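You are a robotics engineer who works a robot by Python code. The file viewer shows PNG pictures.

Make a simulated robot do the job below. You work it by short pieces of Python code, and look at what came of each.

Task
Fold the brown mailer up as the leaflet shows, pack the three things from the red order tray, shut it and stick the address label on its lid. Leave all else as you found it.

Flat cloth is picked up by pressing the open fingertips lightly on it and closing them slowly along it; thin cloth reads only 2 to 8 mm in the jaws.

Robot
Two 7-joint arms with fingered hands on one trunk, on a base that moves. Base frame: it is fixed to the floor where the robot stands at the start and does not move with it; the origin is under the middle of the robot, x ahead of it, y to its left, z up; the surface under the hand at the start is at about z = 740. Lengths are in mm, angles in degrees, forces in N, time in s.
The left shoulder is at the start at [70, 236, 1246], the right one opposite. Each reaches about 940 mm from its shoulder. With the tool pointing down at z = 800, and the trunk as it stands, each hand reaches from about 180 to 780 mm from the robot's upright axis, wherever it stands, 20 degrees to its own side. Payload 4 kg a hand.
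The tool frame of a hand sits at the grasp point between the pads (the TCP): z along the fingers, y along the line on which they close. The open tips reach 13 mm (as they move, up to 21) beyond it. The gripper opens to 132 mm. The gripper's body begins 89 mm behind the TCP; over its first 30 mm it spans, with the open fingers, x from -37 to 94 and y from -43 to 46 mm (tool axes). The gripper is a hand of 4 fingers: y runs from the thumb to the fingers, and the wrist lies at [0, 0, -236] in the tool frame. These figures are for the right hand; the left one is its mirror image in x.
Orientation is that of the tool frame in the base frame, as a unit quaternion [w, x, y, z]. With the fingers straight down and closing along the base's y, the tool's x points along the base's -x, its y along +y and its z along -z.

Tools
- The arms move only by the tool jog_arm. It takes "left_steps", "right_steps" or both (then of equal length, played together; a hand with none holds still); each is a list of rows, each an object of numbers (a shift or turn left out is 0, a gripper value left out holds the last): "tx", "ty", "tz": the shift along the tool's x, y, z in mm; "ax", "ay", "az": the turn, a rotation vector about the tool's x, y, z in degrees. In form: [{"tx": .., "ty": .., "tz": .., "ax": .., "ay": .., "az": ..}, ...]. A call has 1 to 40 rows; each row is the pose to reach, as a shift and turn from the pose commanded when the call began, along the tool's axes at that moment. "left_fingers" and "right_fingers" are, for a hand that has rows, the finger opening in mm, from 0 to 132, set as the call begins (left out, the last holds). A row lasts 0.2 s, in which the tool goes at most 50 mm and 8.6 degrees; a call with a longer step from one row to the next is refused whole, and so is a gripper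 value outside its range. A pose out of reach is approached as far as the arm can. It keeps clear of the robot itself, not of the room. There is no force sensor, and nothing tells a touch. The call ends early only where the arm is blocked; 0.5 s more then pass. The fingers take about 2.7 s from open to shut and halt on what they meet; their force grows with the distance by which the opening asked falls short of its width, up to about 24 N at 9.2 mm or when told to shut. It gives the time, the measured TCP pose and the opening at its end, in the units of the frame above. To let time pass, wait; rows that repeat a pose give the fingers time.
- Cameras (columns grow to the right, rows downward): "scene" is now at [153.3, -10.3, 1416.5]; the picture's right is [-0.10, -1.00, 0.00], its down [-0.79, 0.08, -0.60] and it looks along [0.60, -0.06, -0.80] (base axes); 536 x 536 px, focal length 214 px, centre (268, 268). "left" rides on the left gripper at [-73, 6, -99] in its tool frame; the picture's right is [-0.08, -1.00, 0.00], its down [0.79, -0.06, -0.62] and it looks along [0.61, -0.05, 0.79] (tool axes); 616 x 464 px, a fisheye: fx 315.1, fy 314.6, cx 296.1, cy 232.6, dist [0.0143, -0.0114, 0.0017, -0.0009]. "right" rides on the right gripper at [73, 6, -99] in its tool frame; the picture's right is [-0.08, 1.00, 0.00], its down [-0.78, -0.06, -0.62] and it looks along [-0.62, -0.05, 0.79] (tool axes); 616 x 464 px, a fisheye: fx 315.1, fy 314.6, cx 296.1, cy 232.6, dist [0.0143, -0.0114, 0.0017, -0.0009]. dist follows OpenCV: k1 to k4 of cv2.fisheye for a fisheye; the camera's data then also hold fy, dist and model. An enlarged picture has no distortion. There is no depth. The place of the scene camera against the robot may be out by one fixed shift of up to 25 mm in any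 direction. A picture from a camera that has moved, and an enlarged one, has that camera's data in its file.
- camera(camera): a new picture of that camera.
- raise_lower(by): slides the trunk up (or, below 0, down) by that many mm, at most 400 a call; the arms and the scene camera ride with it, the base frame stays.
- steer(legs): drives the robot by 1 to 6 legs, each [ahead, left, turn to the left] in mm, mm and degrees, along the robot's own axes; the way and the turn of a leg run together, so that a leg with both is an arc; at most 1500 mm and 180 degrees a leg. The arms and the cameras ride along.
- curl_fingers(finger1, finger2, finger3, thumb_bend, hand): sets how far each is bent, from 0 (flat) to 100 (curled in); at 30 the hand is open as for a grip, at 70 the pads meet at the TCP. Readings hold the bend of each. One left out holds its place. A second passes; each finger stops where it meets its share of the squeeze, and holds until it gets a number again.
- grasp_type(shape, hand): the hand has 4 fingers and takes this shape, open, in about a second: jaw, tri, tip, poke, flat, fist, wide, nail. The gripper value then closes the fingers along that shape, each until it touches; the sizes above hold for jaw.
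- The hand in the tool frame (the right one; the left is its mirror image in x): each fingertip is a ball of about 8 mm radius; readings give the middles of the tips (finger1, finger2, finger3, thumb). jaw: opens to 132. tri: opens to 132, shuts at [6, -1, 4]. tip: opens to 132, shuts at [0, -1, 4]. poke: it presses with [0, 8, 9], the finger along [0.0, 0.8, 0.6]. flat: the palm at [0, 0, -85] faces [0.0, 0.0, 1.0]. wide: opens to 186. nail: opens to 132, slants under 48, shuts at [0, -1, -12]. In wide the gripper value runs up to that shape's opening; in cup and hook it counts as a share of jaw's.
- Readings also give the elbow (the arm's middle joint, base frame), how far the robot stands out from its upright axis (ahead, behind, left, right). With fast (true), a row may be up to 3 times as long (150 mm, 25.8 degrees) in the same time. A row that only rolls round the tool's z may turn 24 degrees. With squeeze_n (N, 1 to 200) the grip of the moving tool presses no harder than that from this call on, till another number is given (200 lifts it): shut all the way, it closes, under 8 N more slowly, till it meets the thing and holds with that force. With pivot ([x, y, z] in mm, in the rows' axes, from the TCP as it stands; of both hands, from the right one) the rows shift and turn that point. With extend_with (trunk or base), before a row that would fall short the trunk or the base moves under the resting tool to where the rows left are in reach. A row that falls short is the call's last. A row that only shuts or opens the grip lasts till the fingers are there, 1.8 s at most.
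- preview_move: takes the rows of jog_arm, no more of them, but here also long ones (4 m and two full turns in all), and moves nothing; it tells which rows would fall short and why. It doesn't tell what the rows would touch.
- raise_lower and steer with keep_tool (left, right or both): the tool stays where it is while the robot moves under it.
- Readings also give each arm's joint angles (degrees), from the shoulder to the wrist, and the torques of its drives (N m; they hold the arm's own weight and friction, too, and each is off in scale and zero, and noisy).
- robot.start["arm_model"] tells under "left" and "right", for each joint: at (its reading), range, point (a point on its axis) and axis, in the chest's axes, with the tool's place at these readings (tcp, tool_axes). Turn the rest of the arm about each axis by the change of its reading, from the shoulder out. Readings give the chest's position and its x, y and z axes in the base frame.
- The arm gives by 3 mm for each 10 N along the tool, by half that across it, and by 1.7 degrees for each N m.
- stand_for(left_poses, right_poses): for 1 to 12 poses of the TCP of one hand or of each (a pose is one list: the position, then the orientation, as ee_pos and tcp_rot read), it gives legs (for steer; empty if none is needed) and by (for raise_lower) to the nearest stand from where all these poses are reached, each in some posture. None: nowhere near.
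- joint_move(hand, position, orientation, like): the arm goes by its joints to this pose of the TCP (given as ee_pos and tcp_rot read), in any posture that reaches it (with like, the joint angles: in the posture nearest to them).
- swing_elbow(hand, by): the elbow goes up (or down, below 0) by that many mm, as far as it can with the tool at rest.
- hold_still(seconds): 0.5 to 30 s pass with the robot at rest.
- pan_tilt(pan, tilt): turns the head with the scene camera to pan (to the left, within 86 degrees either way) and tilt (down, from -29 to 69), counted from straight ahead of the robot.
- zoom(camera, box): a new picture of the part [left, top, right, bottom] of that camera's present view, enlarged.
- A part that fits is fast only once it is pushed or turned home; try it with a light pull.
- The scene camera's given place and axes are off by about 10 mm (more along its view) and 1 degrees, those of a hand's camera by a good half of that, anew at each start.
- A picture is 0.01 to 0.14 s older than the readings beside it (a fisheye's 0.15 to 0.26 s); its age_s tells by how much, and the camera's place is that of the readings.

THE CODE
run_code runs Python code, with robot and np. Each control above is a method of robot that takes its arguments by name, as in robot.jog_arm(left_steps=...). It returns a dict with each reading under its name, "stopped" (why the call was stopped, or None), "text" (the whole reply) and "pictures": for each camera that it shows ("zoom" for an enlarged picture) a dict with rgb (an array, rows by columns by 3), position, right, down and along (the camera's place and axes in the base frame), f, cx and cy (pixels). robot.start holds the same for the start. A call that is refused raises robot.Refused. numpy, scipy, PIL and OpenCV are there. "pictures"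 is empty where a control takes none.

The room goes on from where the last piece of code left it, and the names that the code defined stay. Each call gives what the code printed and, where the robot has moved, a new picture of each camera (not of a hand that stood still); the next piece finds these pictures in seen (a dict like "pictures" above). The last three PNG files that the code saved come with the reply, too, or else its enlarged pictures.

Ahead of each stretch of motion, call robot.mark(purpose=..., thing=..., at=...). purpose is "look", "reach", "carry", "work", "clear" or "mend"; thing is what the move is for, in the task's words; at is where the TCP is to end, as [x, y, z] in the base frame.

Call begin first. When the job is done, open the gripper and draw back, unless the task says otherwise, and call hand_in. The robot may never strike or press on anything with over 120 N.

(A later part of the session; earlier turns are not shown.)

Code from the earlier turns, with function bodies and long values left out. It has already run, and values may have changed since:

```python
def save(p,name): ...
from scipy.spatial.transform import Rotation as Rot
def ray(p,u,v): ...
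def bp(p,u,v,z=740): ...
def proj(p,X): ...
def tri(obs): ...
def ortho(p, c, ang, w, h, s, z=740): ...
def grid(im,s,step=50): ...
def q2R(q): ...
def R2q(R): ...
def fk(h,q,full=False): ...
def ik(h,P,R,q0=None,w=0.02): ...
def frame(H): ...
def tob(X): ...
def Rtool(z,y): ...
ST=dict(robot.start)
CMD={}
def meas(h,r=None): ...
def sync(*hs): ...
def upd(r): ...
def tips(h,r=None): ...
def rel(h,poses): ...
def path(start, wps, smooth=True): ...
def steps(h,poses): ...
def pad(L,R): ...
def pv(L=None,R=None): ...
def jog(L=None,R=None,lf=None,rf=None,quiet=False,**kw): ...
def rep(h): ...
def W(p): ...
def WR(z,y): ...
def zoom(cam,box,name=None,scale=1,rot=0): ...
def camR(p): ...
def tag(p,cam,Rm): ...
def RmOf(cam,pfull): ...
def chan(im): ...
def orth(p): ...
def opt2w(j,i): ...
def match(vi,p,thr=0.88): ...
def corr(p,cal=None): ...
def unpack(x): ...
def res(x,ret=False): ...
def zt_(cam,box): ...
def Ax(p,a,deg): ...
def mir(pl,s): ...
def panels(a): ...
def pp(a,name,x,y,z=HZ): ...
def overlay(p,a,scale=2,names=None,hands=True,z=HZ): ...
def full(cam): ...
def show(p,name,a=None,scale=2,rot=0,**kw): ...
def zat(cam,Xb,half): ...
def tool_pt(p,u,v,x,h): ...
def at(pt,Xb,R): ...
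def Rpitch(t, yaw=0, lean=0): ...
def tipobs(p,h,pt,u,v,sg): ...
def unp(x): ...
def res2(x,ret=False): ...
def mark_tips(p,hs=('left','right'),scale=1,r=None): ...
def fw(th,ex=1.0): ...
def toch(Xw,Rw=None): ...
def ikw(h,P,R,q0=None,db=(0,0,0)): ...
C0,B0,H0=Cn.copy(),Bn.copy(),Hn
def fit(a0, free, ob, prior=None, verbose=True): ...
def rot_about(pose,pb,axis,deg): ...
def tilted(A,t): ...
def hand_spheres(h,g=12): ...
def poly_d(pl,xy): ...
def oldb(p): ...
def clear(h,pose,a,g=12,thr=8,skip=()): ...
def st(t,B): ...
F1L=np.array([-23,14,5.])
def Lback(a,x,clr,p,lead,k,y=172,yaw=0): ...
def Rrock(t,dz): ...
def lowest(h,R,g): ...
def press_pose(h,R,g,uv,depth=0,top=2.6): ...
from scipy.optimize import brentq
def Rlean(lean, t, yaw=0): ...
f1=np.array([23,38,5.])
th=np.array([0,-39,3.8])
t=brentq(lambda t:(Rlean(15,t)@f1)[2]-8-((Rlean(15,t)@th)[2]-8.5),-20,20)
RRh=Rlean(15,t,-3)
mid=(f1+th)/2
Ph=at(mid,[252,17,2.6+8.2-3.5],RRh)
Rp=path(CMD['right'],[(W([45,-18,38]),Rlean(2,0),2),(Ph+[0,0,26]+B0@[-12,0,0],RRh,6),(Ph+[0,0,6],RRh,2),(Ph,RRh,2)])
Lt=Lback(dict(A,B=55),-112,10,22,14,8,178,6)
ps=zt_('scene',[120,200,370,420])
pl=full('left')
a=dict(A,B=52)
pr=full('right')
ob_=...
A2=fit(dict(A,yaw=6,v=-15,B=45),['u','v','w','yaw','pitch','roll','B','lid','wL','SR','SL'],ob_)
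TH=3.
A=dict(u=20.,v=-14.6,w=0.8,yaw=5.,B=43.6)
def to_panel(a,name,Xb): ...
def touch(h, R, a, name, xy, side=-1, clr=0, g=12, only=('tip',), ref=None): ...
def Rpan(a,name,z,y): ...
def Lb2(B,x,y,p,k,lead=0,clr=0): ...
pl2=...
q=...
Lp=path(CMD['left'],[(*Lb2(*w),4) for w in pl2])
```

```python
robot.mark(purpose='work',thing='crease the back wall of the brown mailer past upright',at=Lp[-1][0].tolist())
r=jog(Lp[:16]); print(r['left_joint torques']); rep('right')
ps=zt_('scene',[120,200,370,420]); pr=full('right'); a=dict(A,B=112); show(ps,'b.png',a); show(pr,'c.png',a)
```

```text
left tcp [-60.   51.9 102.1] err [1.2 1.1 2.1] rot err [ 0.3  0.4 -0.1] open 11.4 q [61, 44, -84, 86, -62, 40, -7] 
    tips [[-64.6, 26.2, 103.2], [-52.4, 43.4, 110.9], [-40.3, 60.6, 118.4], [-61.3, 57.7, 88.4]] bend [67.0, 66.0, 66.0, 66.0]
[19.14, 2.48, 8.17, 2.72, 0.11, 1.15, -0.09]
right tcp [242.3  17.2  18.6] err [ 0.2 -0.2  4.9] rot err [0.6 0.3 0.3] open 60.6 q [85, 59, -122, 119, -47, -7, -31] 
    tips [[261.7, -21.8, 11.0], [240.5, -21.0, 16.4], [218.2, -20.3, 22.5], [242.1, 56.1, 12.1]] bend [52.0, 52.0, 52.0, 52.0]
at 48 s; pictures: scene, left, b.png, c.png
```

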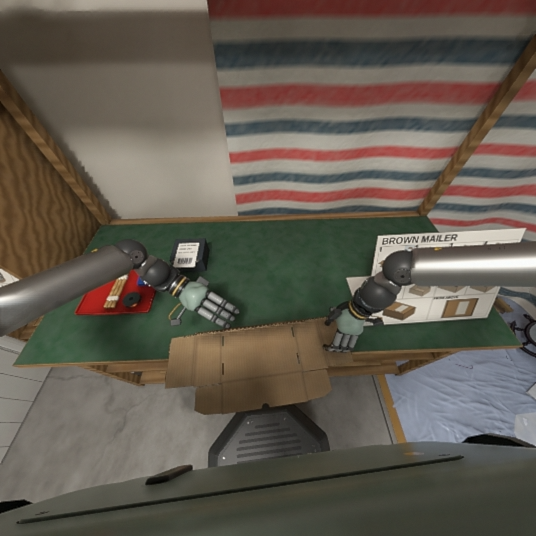

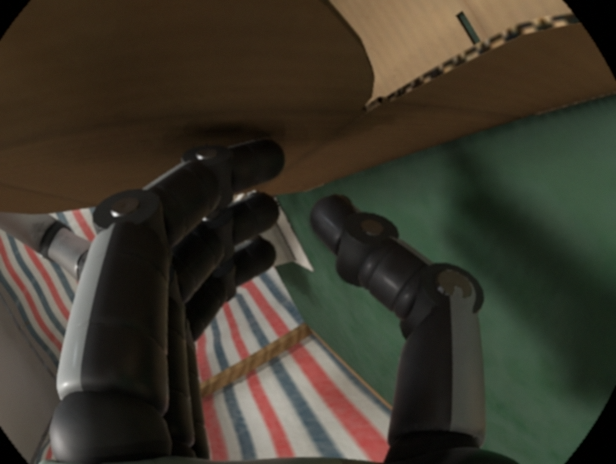

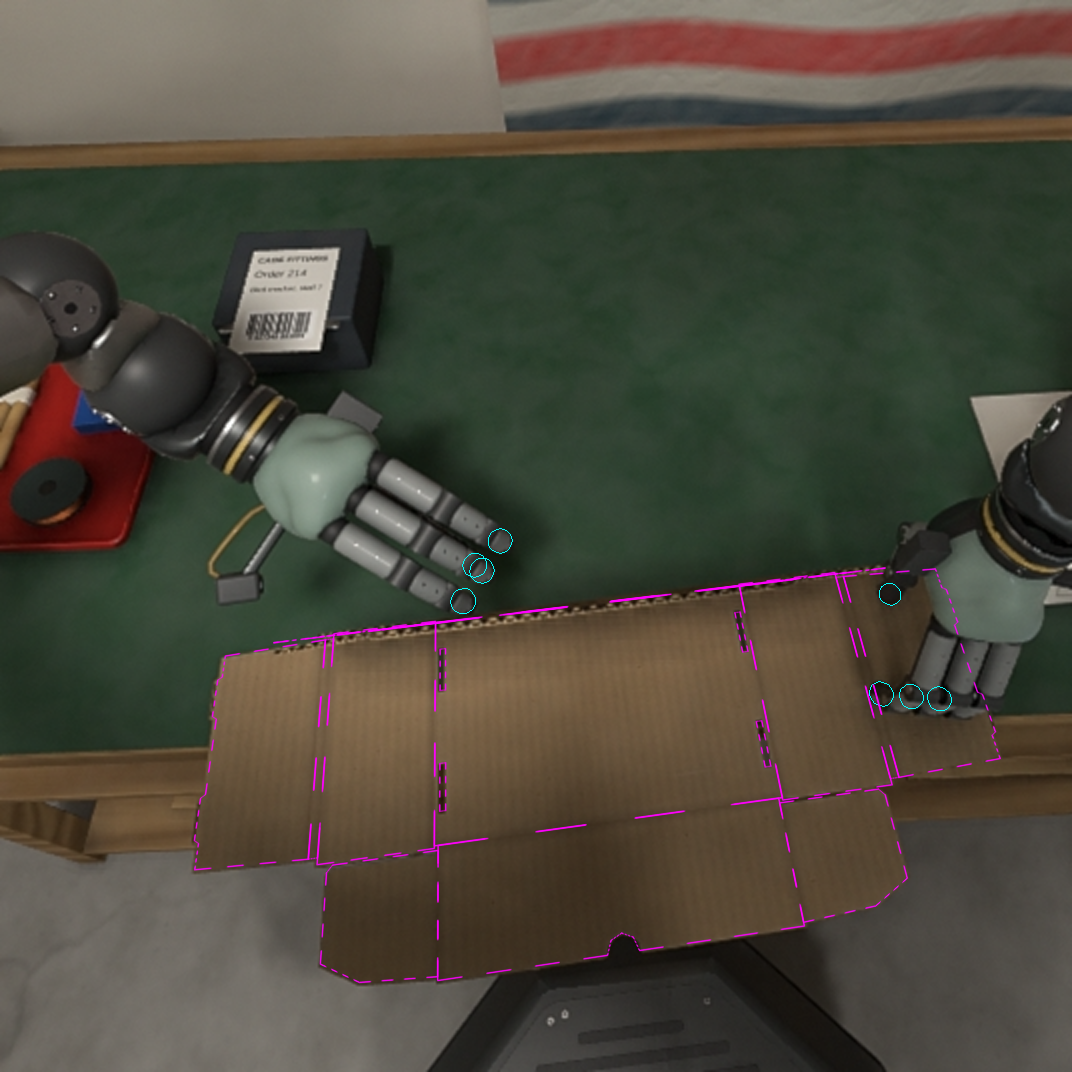

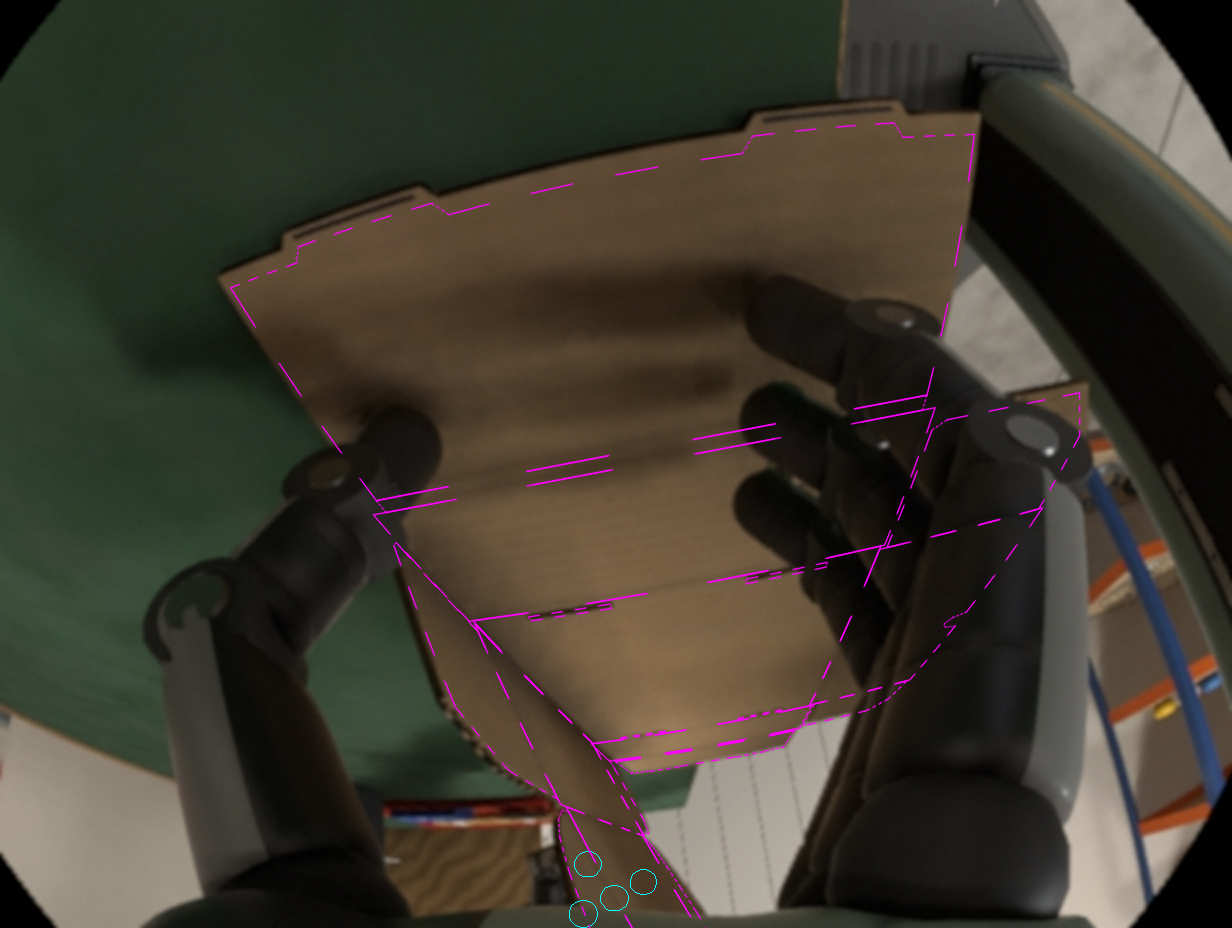

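```python
r=jog(Lp[16:]); print(r['left_joint torques']); rep('right')
ps=zt_('scene',[120,240,370,460]); pr=full('right'); a=dict(A,B=150); show(ps,'b.png',a); show(pr,'c.png',a)
```

```text
left tcp [-33.9  -3.9  76.6] err [-1.3  1.7  5.4] rot err [-0.1  0.3 -0.2] open 11.9 q [62, 47, -87, 108, -57, 14, -21] 
    tips [[-47.4, -24.8, 67.4], [-29.1, -17.3, 79.0], [-12.0, -9.7, 91.2], [-33.8, 8.0, 67.5]] bend [68.0, 66.0, 66.0, 66.0]
[13.21, 0.95, 4.85, 3.01, 0.18, -0.09, -0.21]
right tcp [242.4  17.4  18.6] err [0.3 0.  4.9] rot err [0.6 0.2 0.2] open 60.3 q [85, 59, -122, 119, -47, -7, -32] 
    tips [[261.8, -21.6, 11.0], [240.5, -20.8, 16.3], [218.2, -20.1, 22.4], [242.5, 57.3, 12.0]] bend [52.0, 52.0, 52.0, 52.0]
at 51 s; pictures: scene, left, b.png, c.png
```

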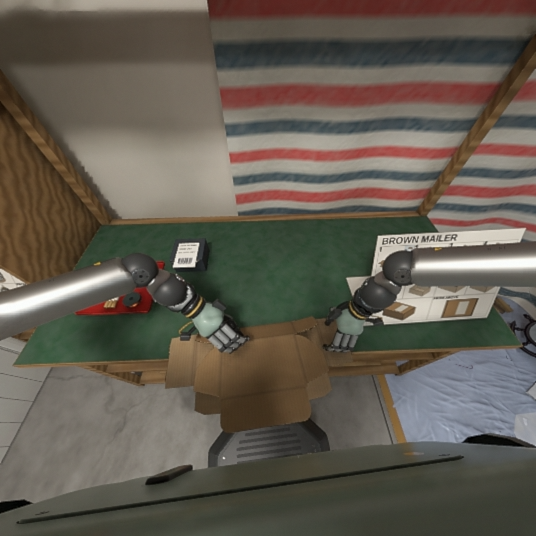

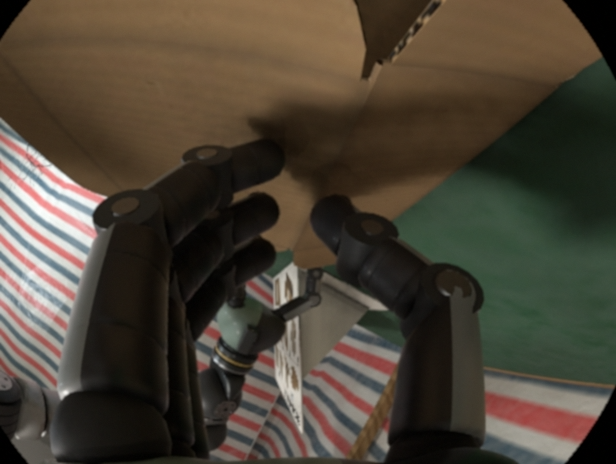

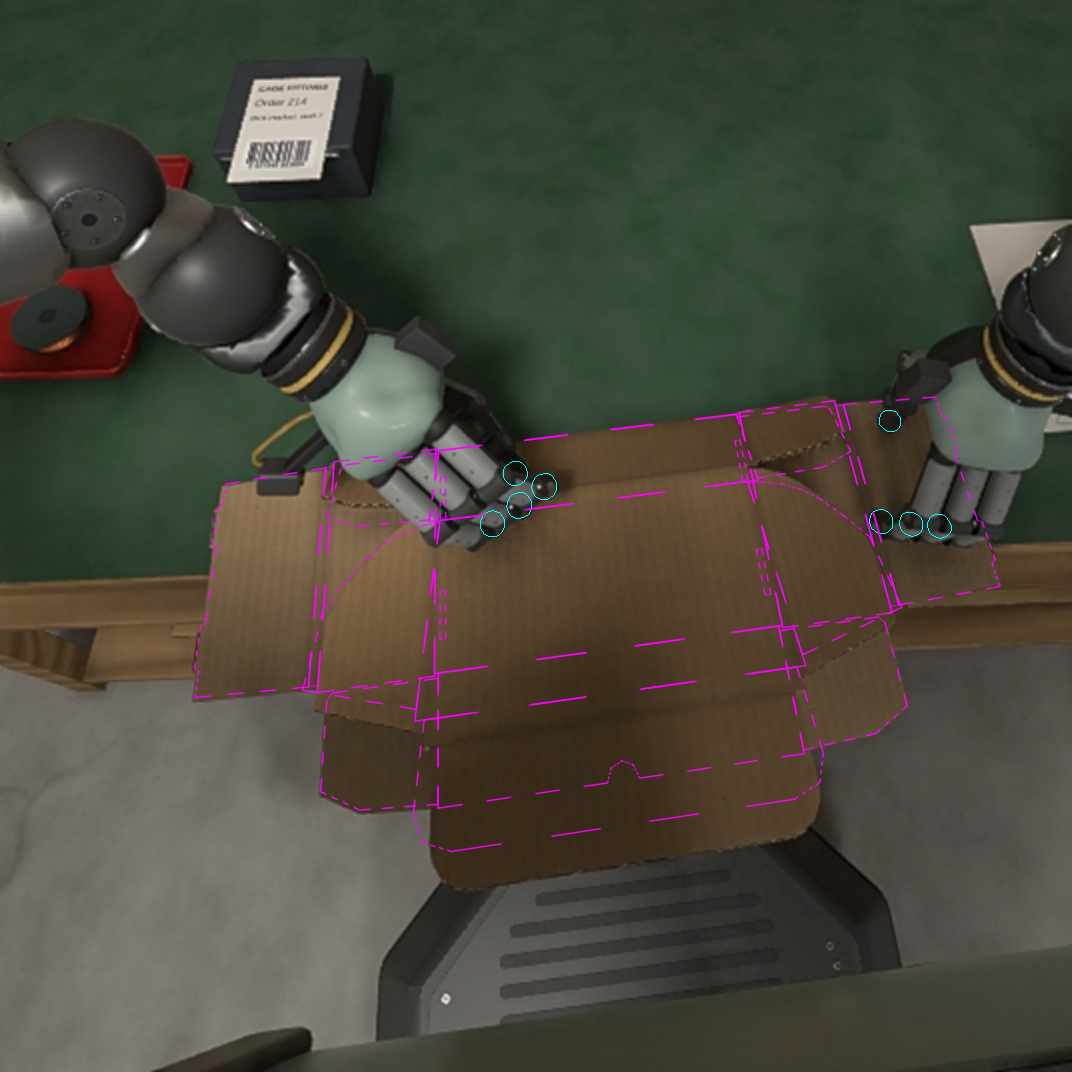

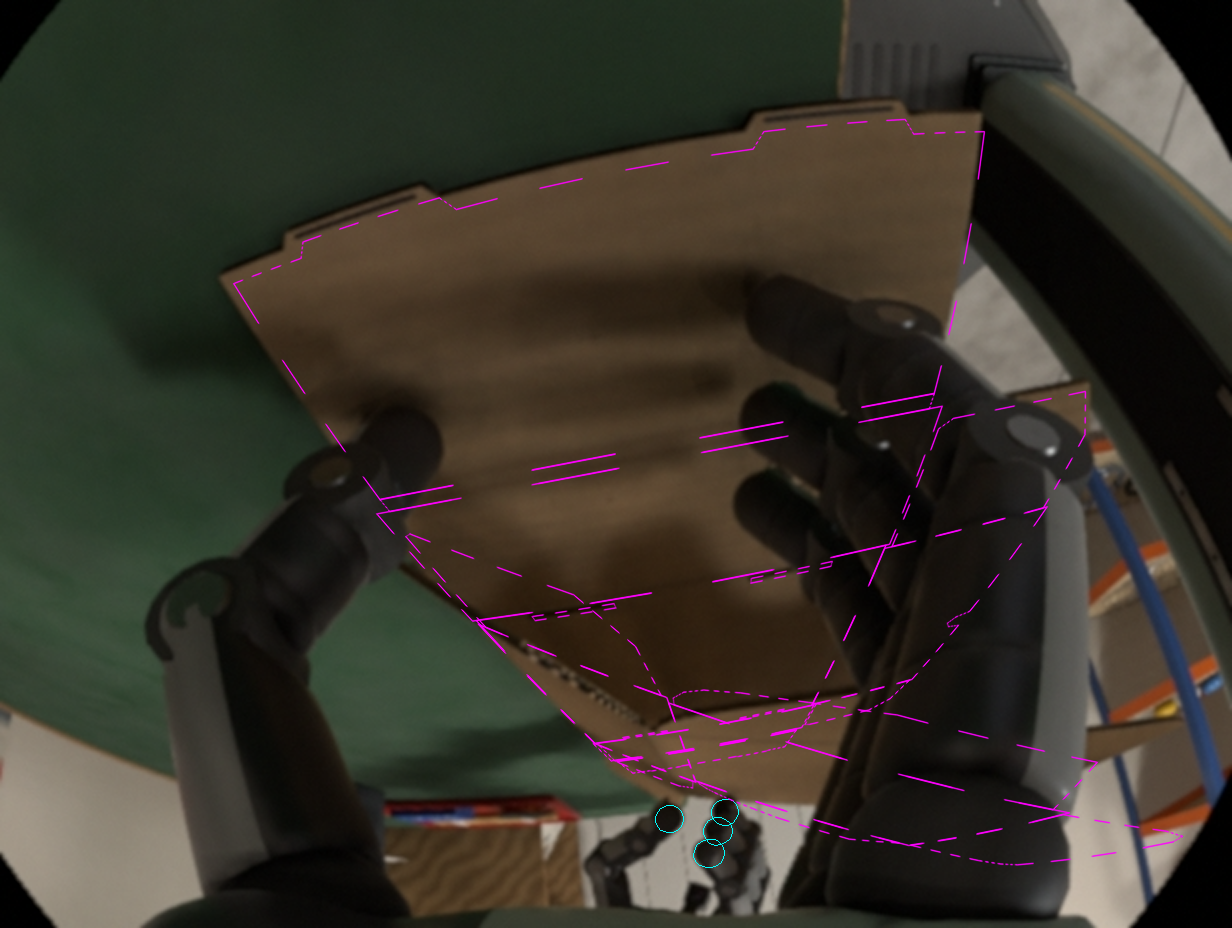

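```python
ob_=[(ps,2,'lid',107,152,752,466),(ps,2,'lid',-107,300,421,748),(ps,2,'lid',107,300,803,693),(ps,2,'wL',-172.5,271,314,711),(ps,2,'eBR',162,146.5,822,449),(ps,2,'tuck',82,370,790,841),(ps,2,'tuck',-82,370,465,889),(pr,2,'lid',107,152,655,727),(pr,2,'eBR',186.5,134,512,636),(pr,2,'wR',172.5,215,858,692)]
a=fit(dict(A,B=135,lid=30),['B','lid'],ob_)
pl3=[(132,-72,178,14,45,0,4),(112,-82,180,20,35,0,4),(92,-92,185,22,22,0,4),(75,-100,190,20,12,0,4)]
Lp=path(CMD['left'],[(*Lb2(*w),3) for w in pl3])
robot.mark(purpose='clear',thing='back wall of the brown mailer',at=Lp[-1][0].tolist())
r=jog(Lp); print(r['left_joint torques'])
ps=zt_('scene',[120,200,370,420]); pr=full('right'); pl=full('left'); a=dict(A,B=80); show(ps,'a.png',a); show(pl,'b.png',a); show(pr,'c.png',a)
```

```text
{'B': 139.7, 'lid': 27.1} res [3.9, 3.1, 1.8, 3.6, 2.1, 0.9, 2.2, 3.3, 9.3, 7.2]
left tcp [-97.  115.7  92.5] err [-1.2  0.6  1. ] rot err [ 0.3  0.3 -0. ] open 11.8 q [55, 38, -77, 62, -67, 56, 15] 
    tips [[-90.7, 95.1, 110.1], [-88.1, 117.3, 103.8], [-84.9, 138.9, 99.1], [-98.3, 111.8, 78.1]] bend [66.0, 66.0, 66.0, 66.0]
[20.51, 4.33, 8.0, 2.8, 0.19, 1.03, -0.13]
at 54 s; pictures: scene, left, a.png, b.png, c.png
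```

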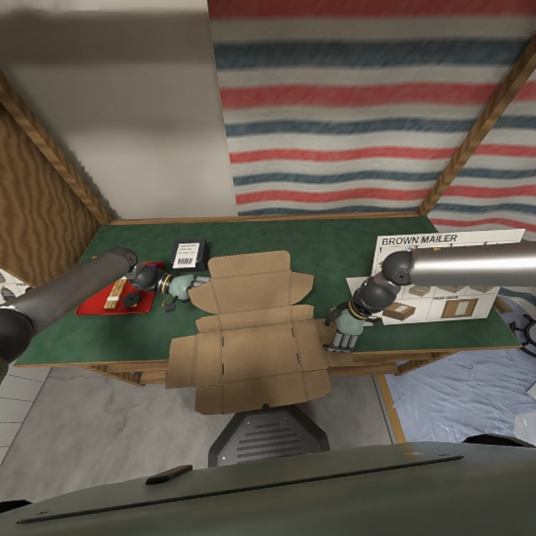

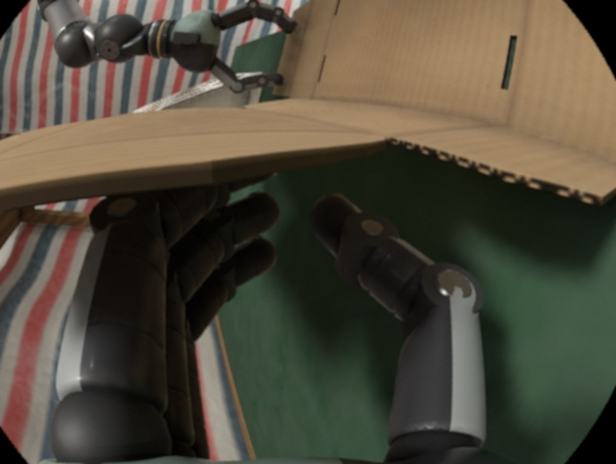

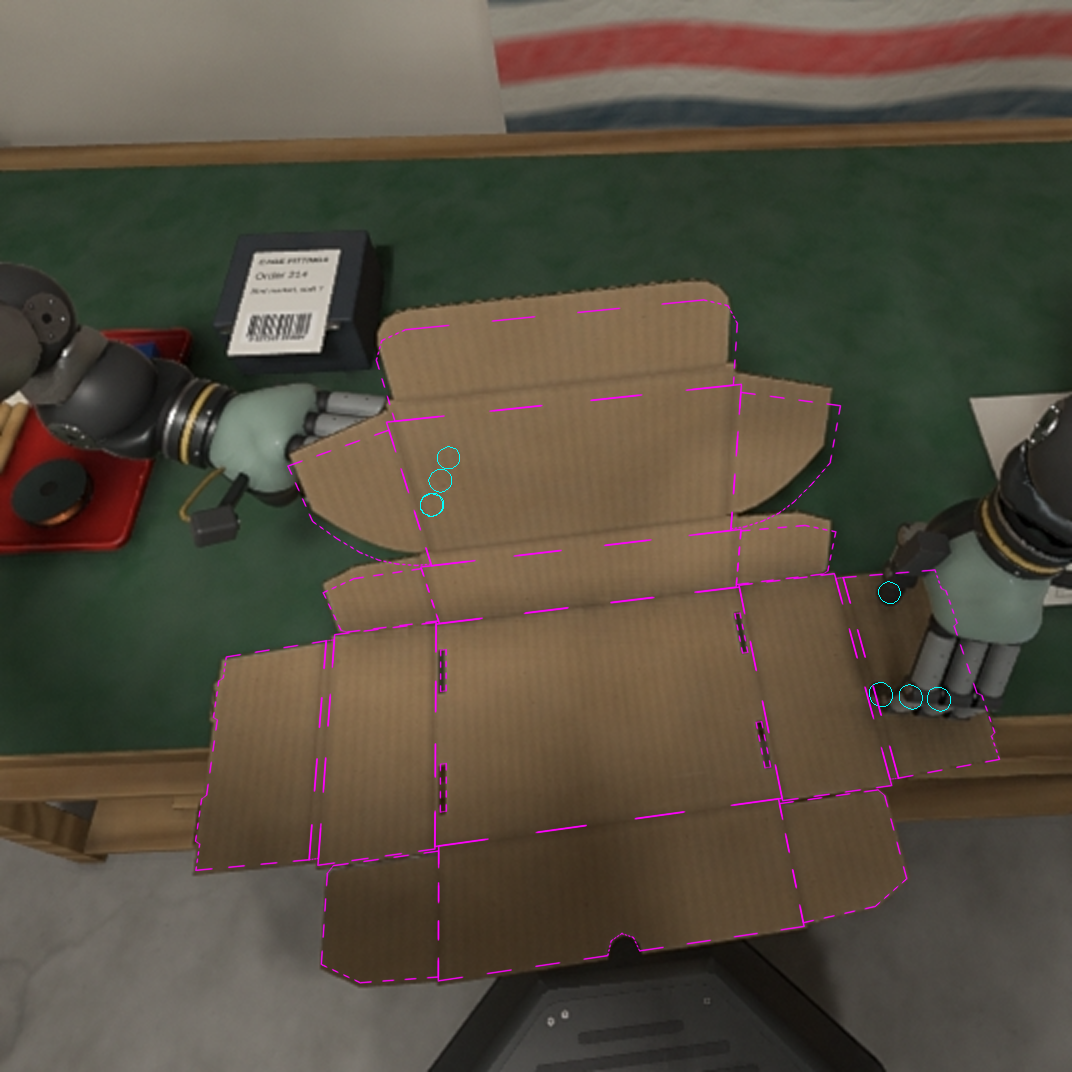

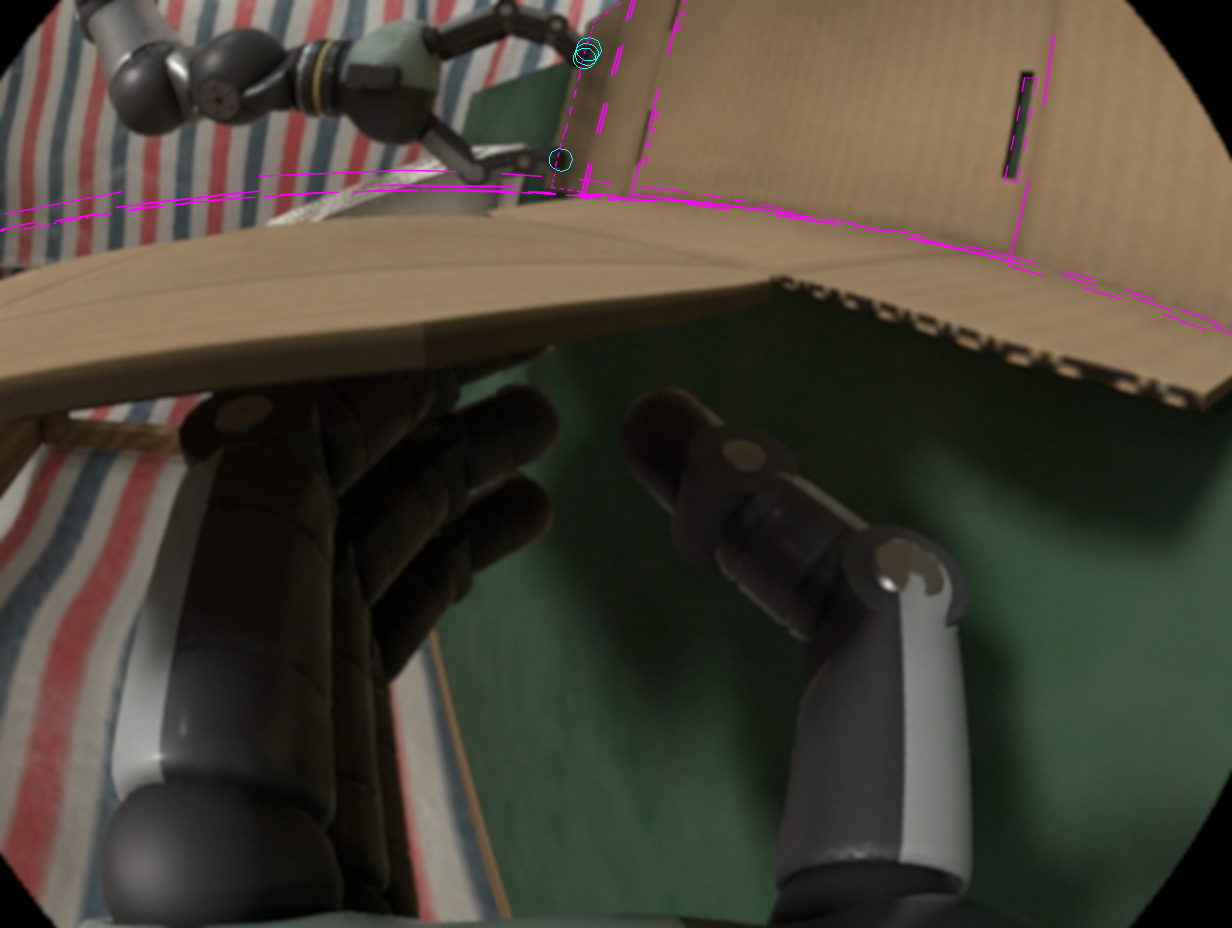

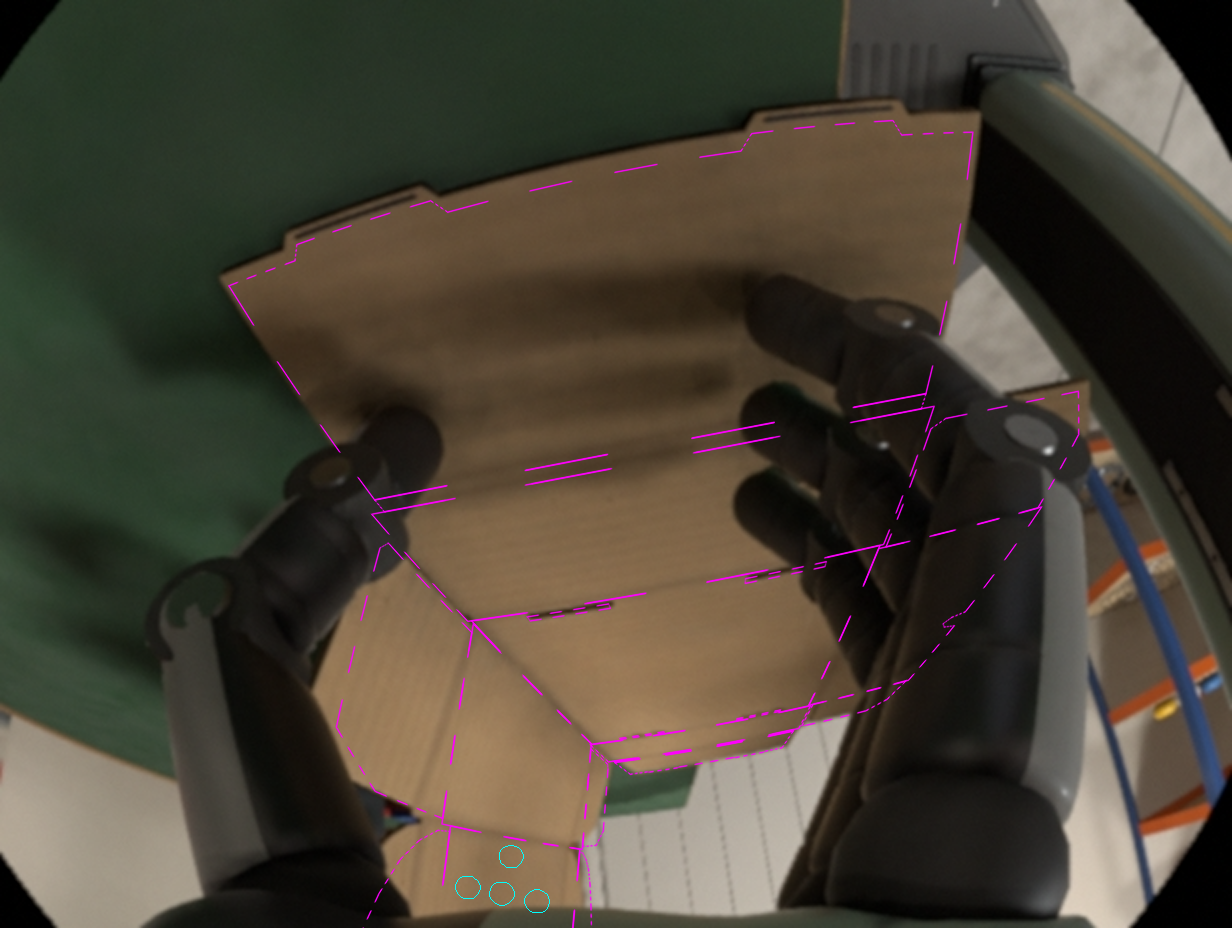

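```python
p1=Lb2(58,-112,195,20,4,4,4); p2=(p1[0]+B0@[-45,4,2],p1[1]); p3=(p1[0]+B0@[-95,-6,16],p1[1])
for p_ in (p1,p2,p3): print(tob(p_[0]).round(),clear('left',p_,dict(A,B=58,lid=4)),clear('left',p_,dict(A,B=45,lid=2)))
Lp=path(CMD['left'],[(*p1,3),(*p2,3),(*p3,3)])
robot.mark(purpose='clear',thing='back wall of the brown mailer',at=Lp[-1][0].tolist())
r=jog(Lp)
ps=zt_('scene',[120,200,370,420]); pr=full('right'); pl=full('left'); a=dict(A,B=60); show(ps,'a.png',a); show(pl,'b.png',a); show(pr,'c.png',a)
```

```text
[-113.  141.   75.] {'lid': ('f1tip', 8, 'out'), 'wL': ('f11', 7, 'out')} {'lid': ('f2tip', 1, 'out'), 'wL': ('f22', -9, 'out')}
[-158.  145.   77.] {} {'wL': ('f1tip', -2, 'in')}
[-208.  135.   91.] {} {}
left tcp [-206.6  134.1   91.4] err [ 1.5 -0.4  0.7] rot err [-0.   0.1  0.1] open 11.8 q [68, 37, -108, 43, -64, 84, 20] 
    tips [[-197.8, 119.0, 113.1], [-197.9, 139.3, 101.7], [-197.3, 159.4, 92.0], [-207.6, 126.9, 78.4]] bend [66.0, 66.0, 66.0, 66.0]
at 56 s; pictures: scene, left, a.png, b.png, c.png
```

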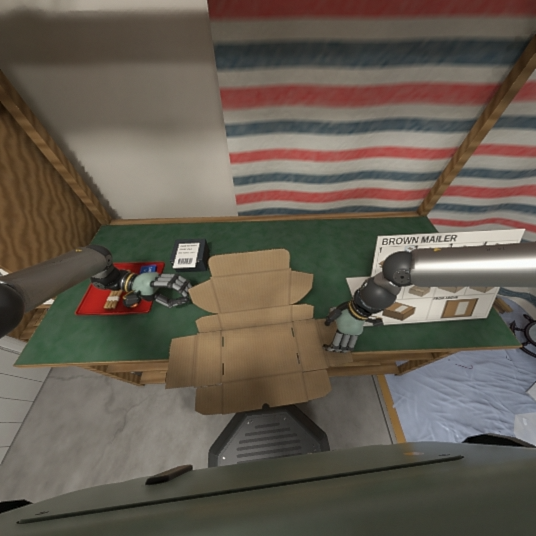

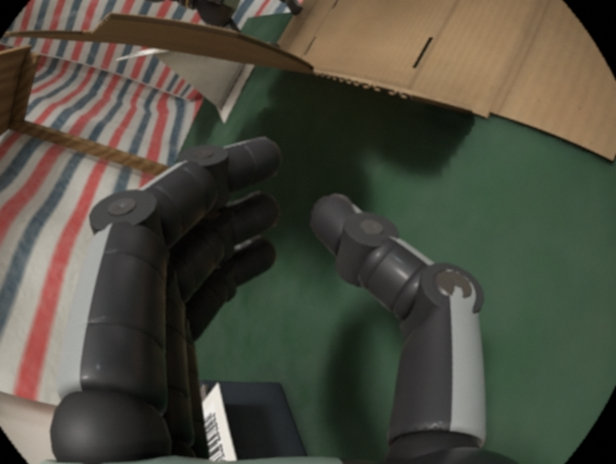

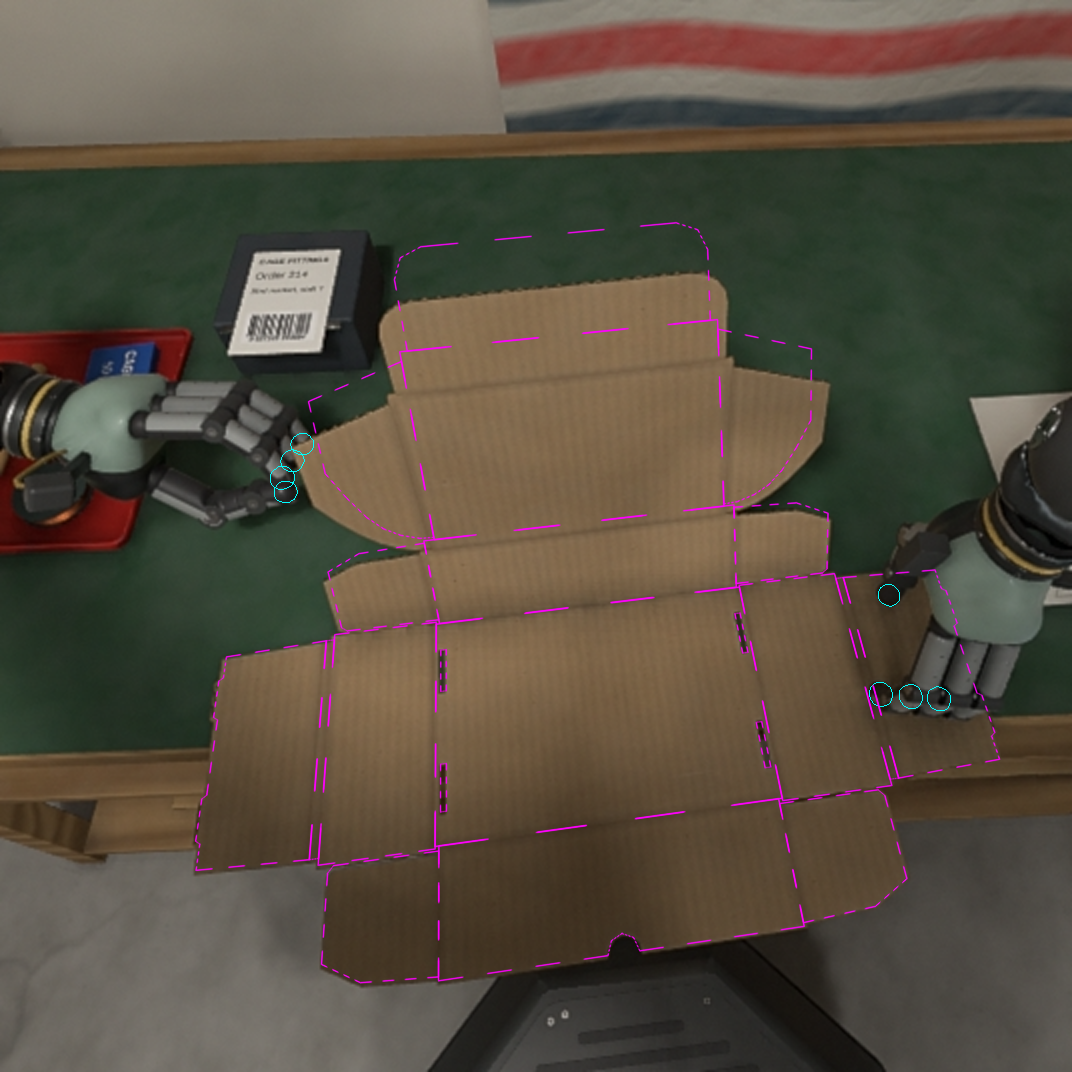

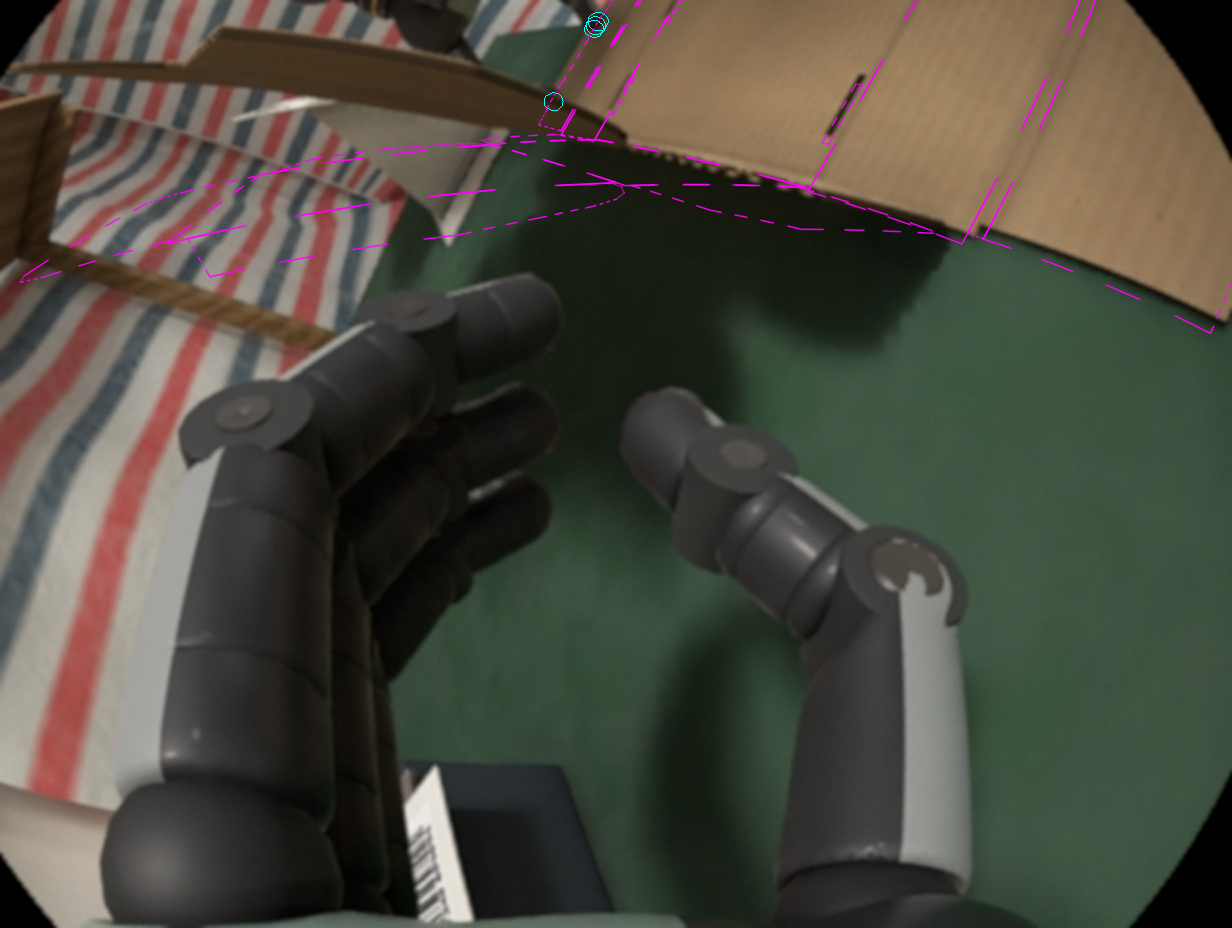

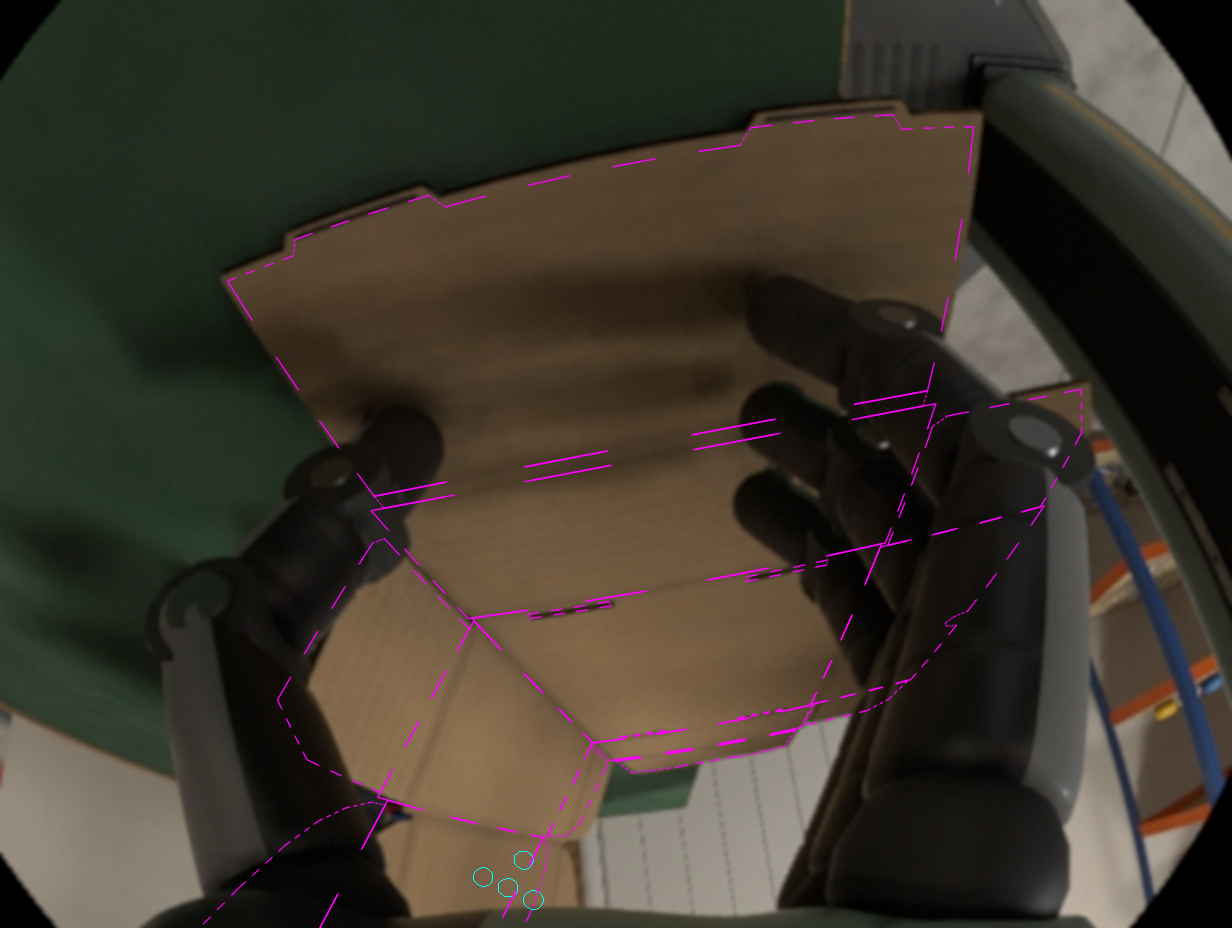

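```python
ob_=[(ps,2,'lid',-107,300,389,394),(ps,2,'lid',107,300,733,358),(ps,2,'wL',-172.5,271,294,446),(ps,2,'wR',172.5,271,829,384),(ps,2,'eBL',-186.5,134,325,583),(ps,2,'eBR',186.5,134,829,519),(ps,2,'lid',-107,152,428,549),(ps,2,'lid',107,152,731,513),(ps,2,'tuck',82,370,698,273),(ps,2,'tuck',-82,370,412,301),
(pl,2,'wL',-172.5,271,221,30),(pl,2,'wL',-172.5,215,470,68),(pl,2,'lid',-107,152,627,139),(pl,2,'eBL',-186.5,134,810,193),(pl,2,'lid',-107,300,160,68),(pr,2,'lid',107,152,417,813),(pr,2,'lid',-107,152,563,841),(pr,2,'eBR',186.5,134,306,685)]
A=fit(dict(A,B=68,lid=6),['B','lid','wL','wR','tuck','eBL','eBR'],ob_)
show(ps,'a.png',A); show(pl,'b.png',A)
```

```text
{'B': 70.3, 'lid': 5.3, 'wL': 5.3, 'wR': 0.3, 'tuck': 2.7, 'eBL': -0.2, 'eBR': -1.9} res [0.8, 0.7, 1.4, 1.2, 1.4, 1.4, 3.2, 3.7, 1.5, 2.0, 2.2, 1.2, 3.5, 1.3, 1.7, 1.7, 3.2, 7.6]
at 56 s; pictures: a.png, b.png
```

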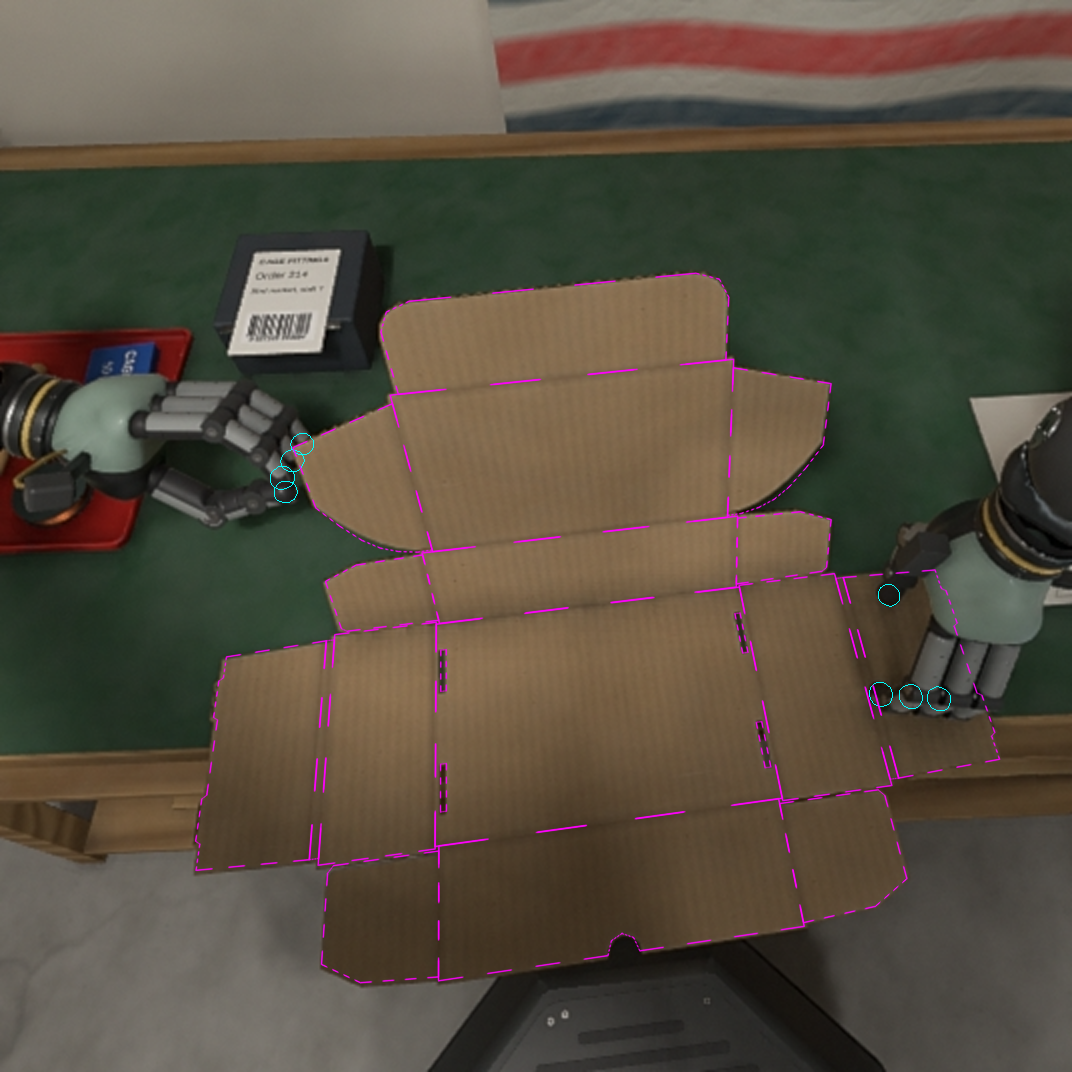

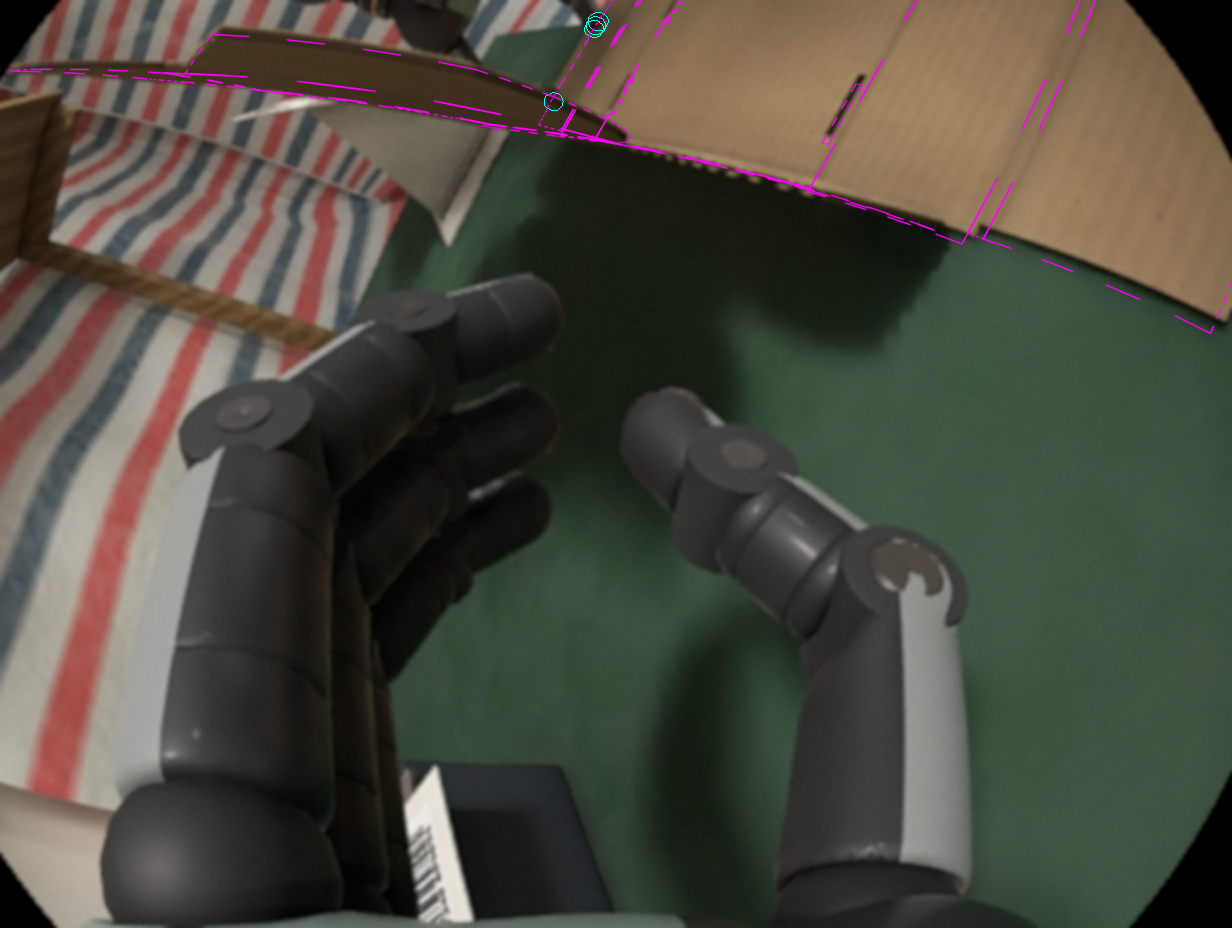

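```python
robot.mark(purpose='reach',thing='front wall of the brown mailer',at=W([0,-170,0]).tolist())
r=upd(robot.grasp_type(shape='poke',hand='left')); print(r['left_fingertips'],r['left_bend'],r['left_gripper_width'])
show(zat('scene',[-240,134,95],38),'a.png',scale=1.6); pl=full('left'); show(pl,'b.png'); show(zat('right',[-240,134,95],40),'c.png')
print('robot',tob(np.r_[ST['robot x, y, heading'][:2],740]))
```

```text
[[-22.4, 9.6, -31.8], [-0.4, 10.0, -29.2], [22.6, 9.3, -30.1], [-0.2, 2.5, 4.4]] [81.0, 79.0, 81.0, 85.0] 0.3
robot [  43.30727379 -366.70343491   -1.2       ]
at 58 s; pictures: scene, left, a.png, b.png, c.png
```

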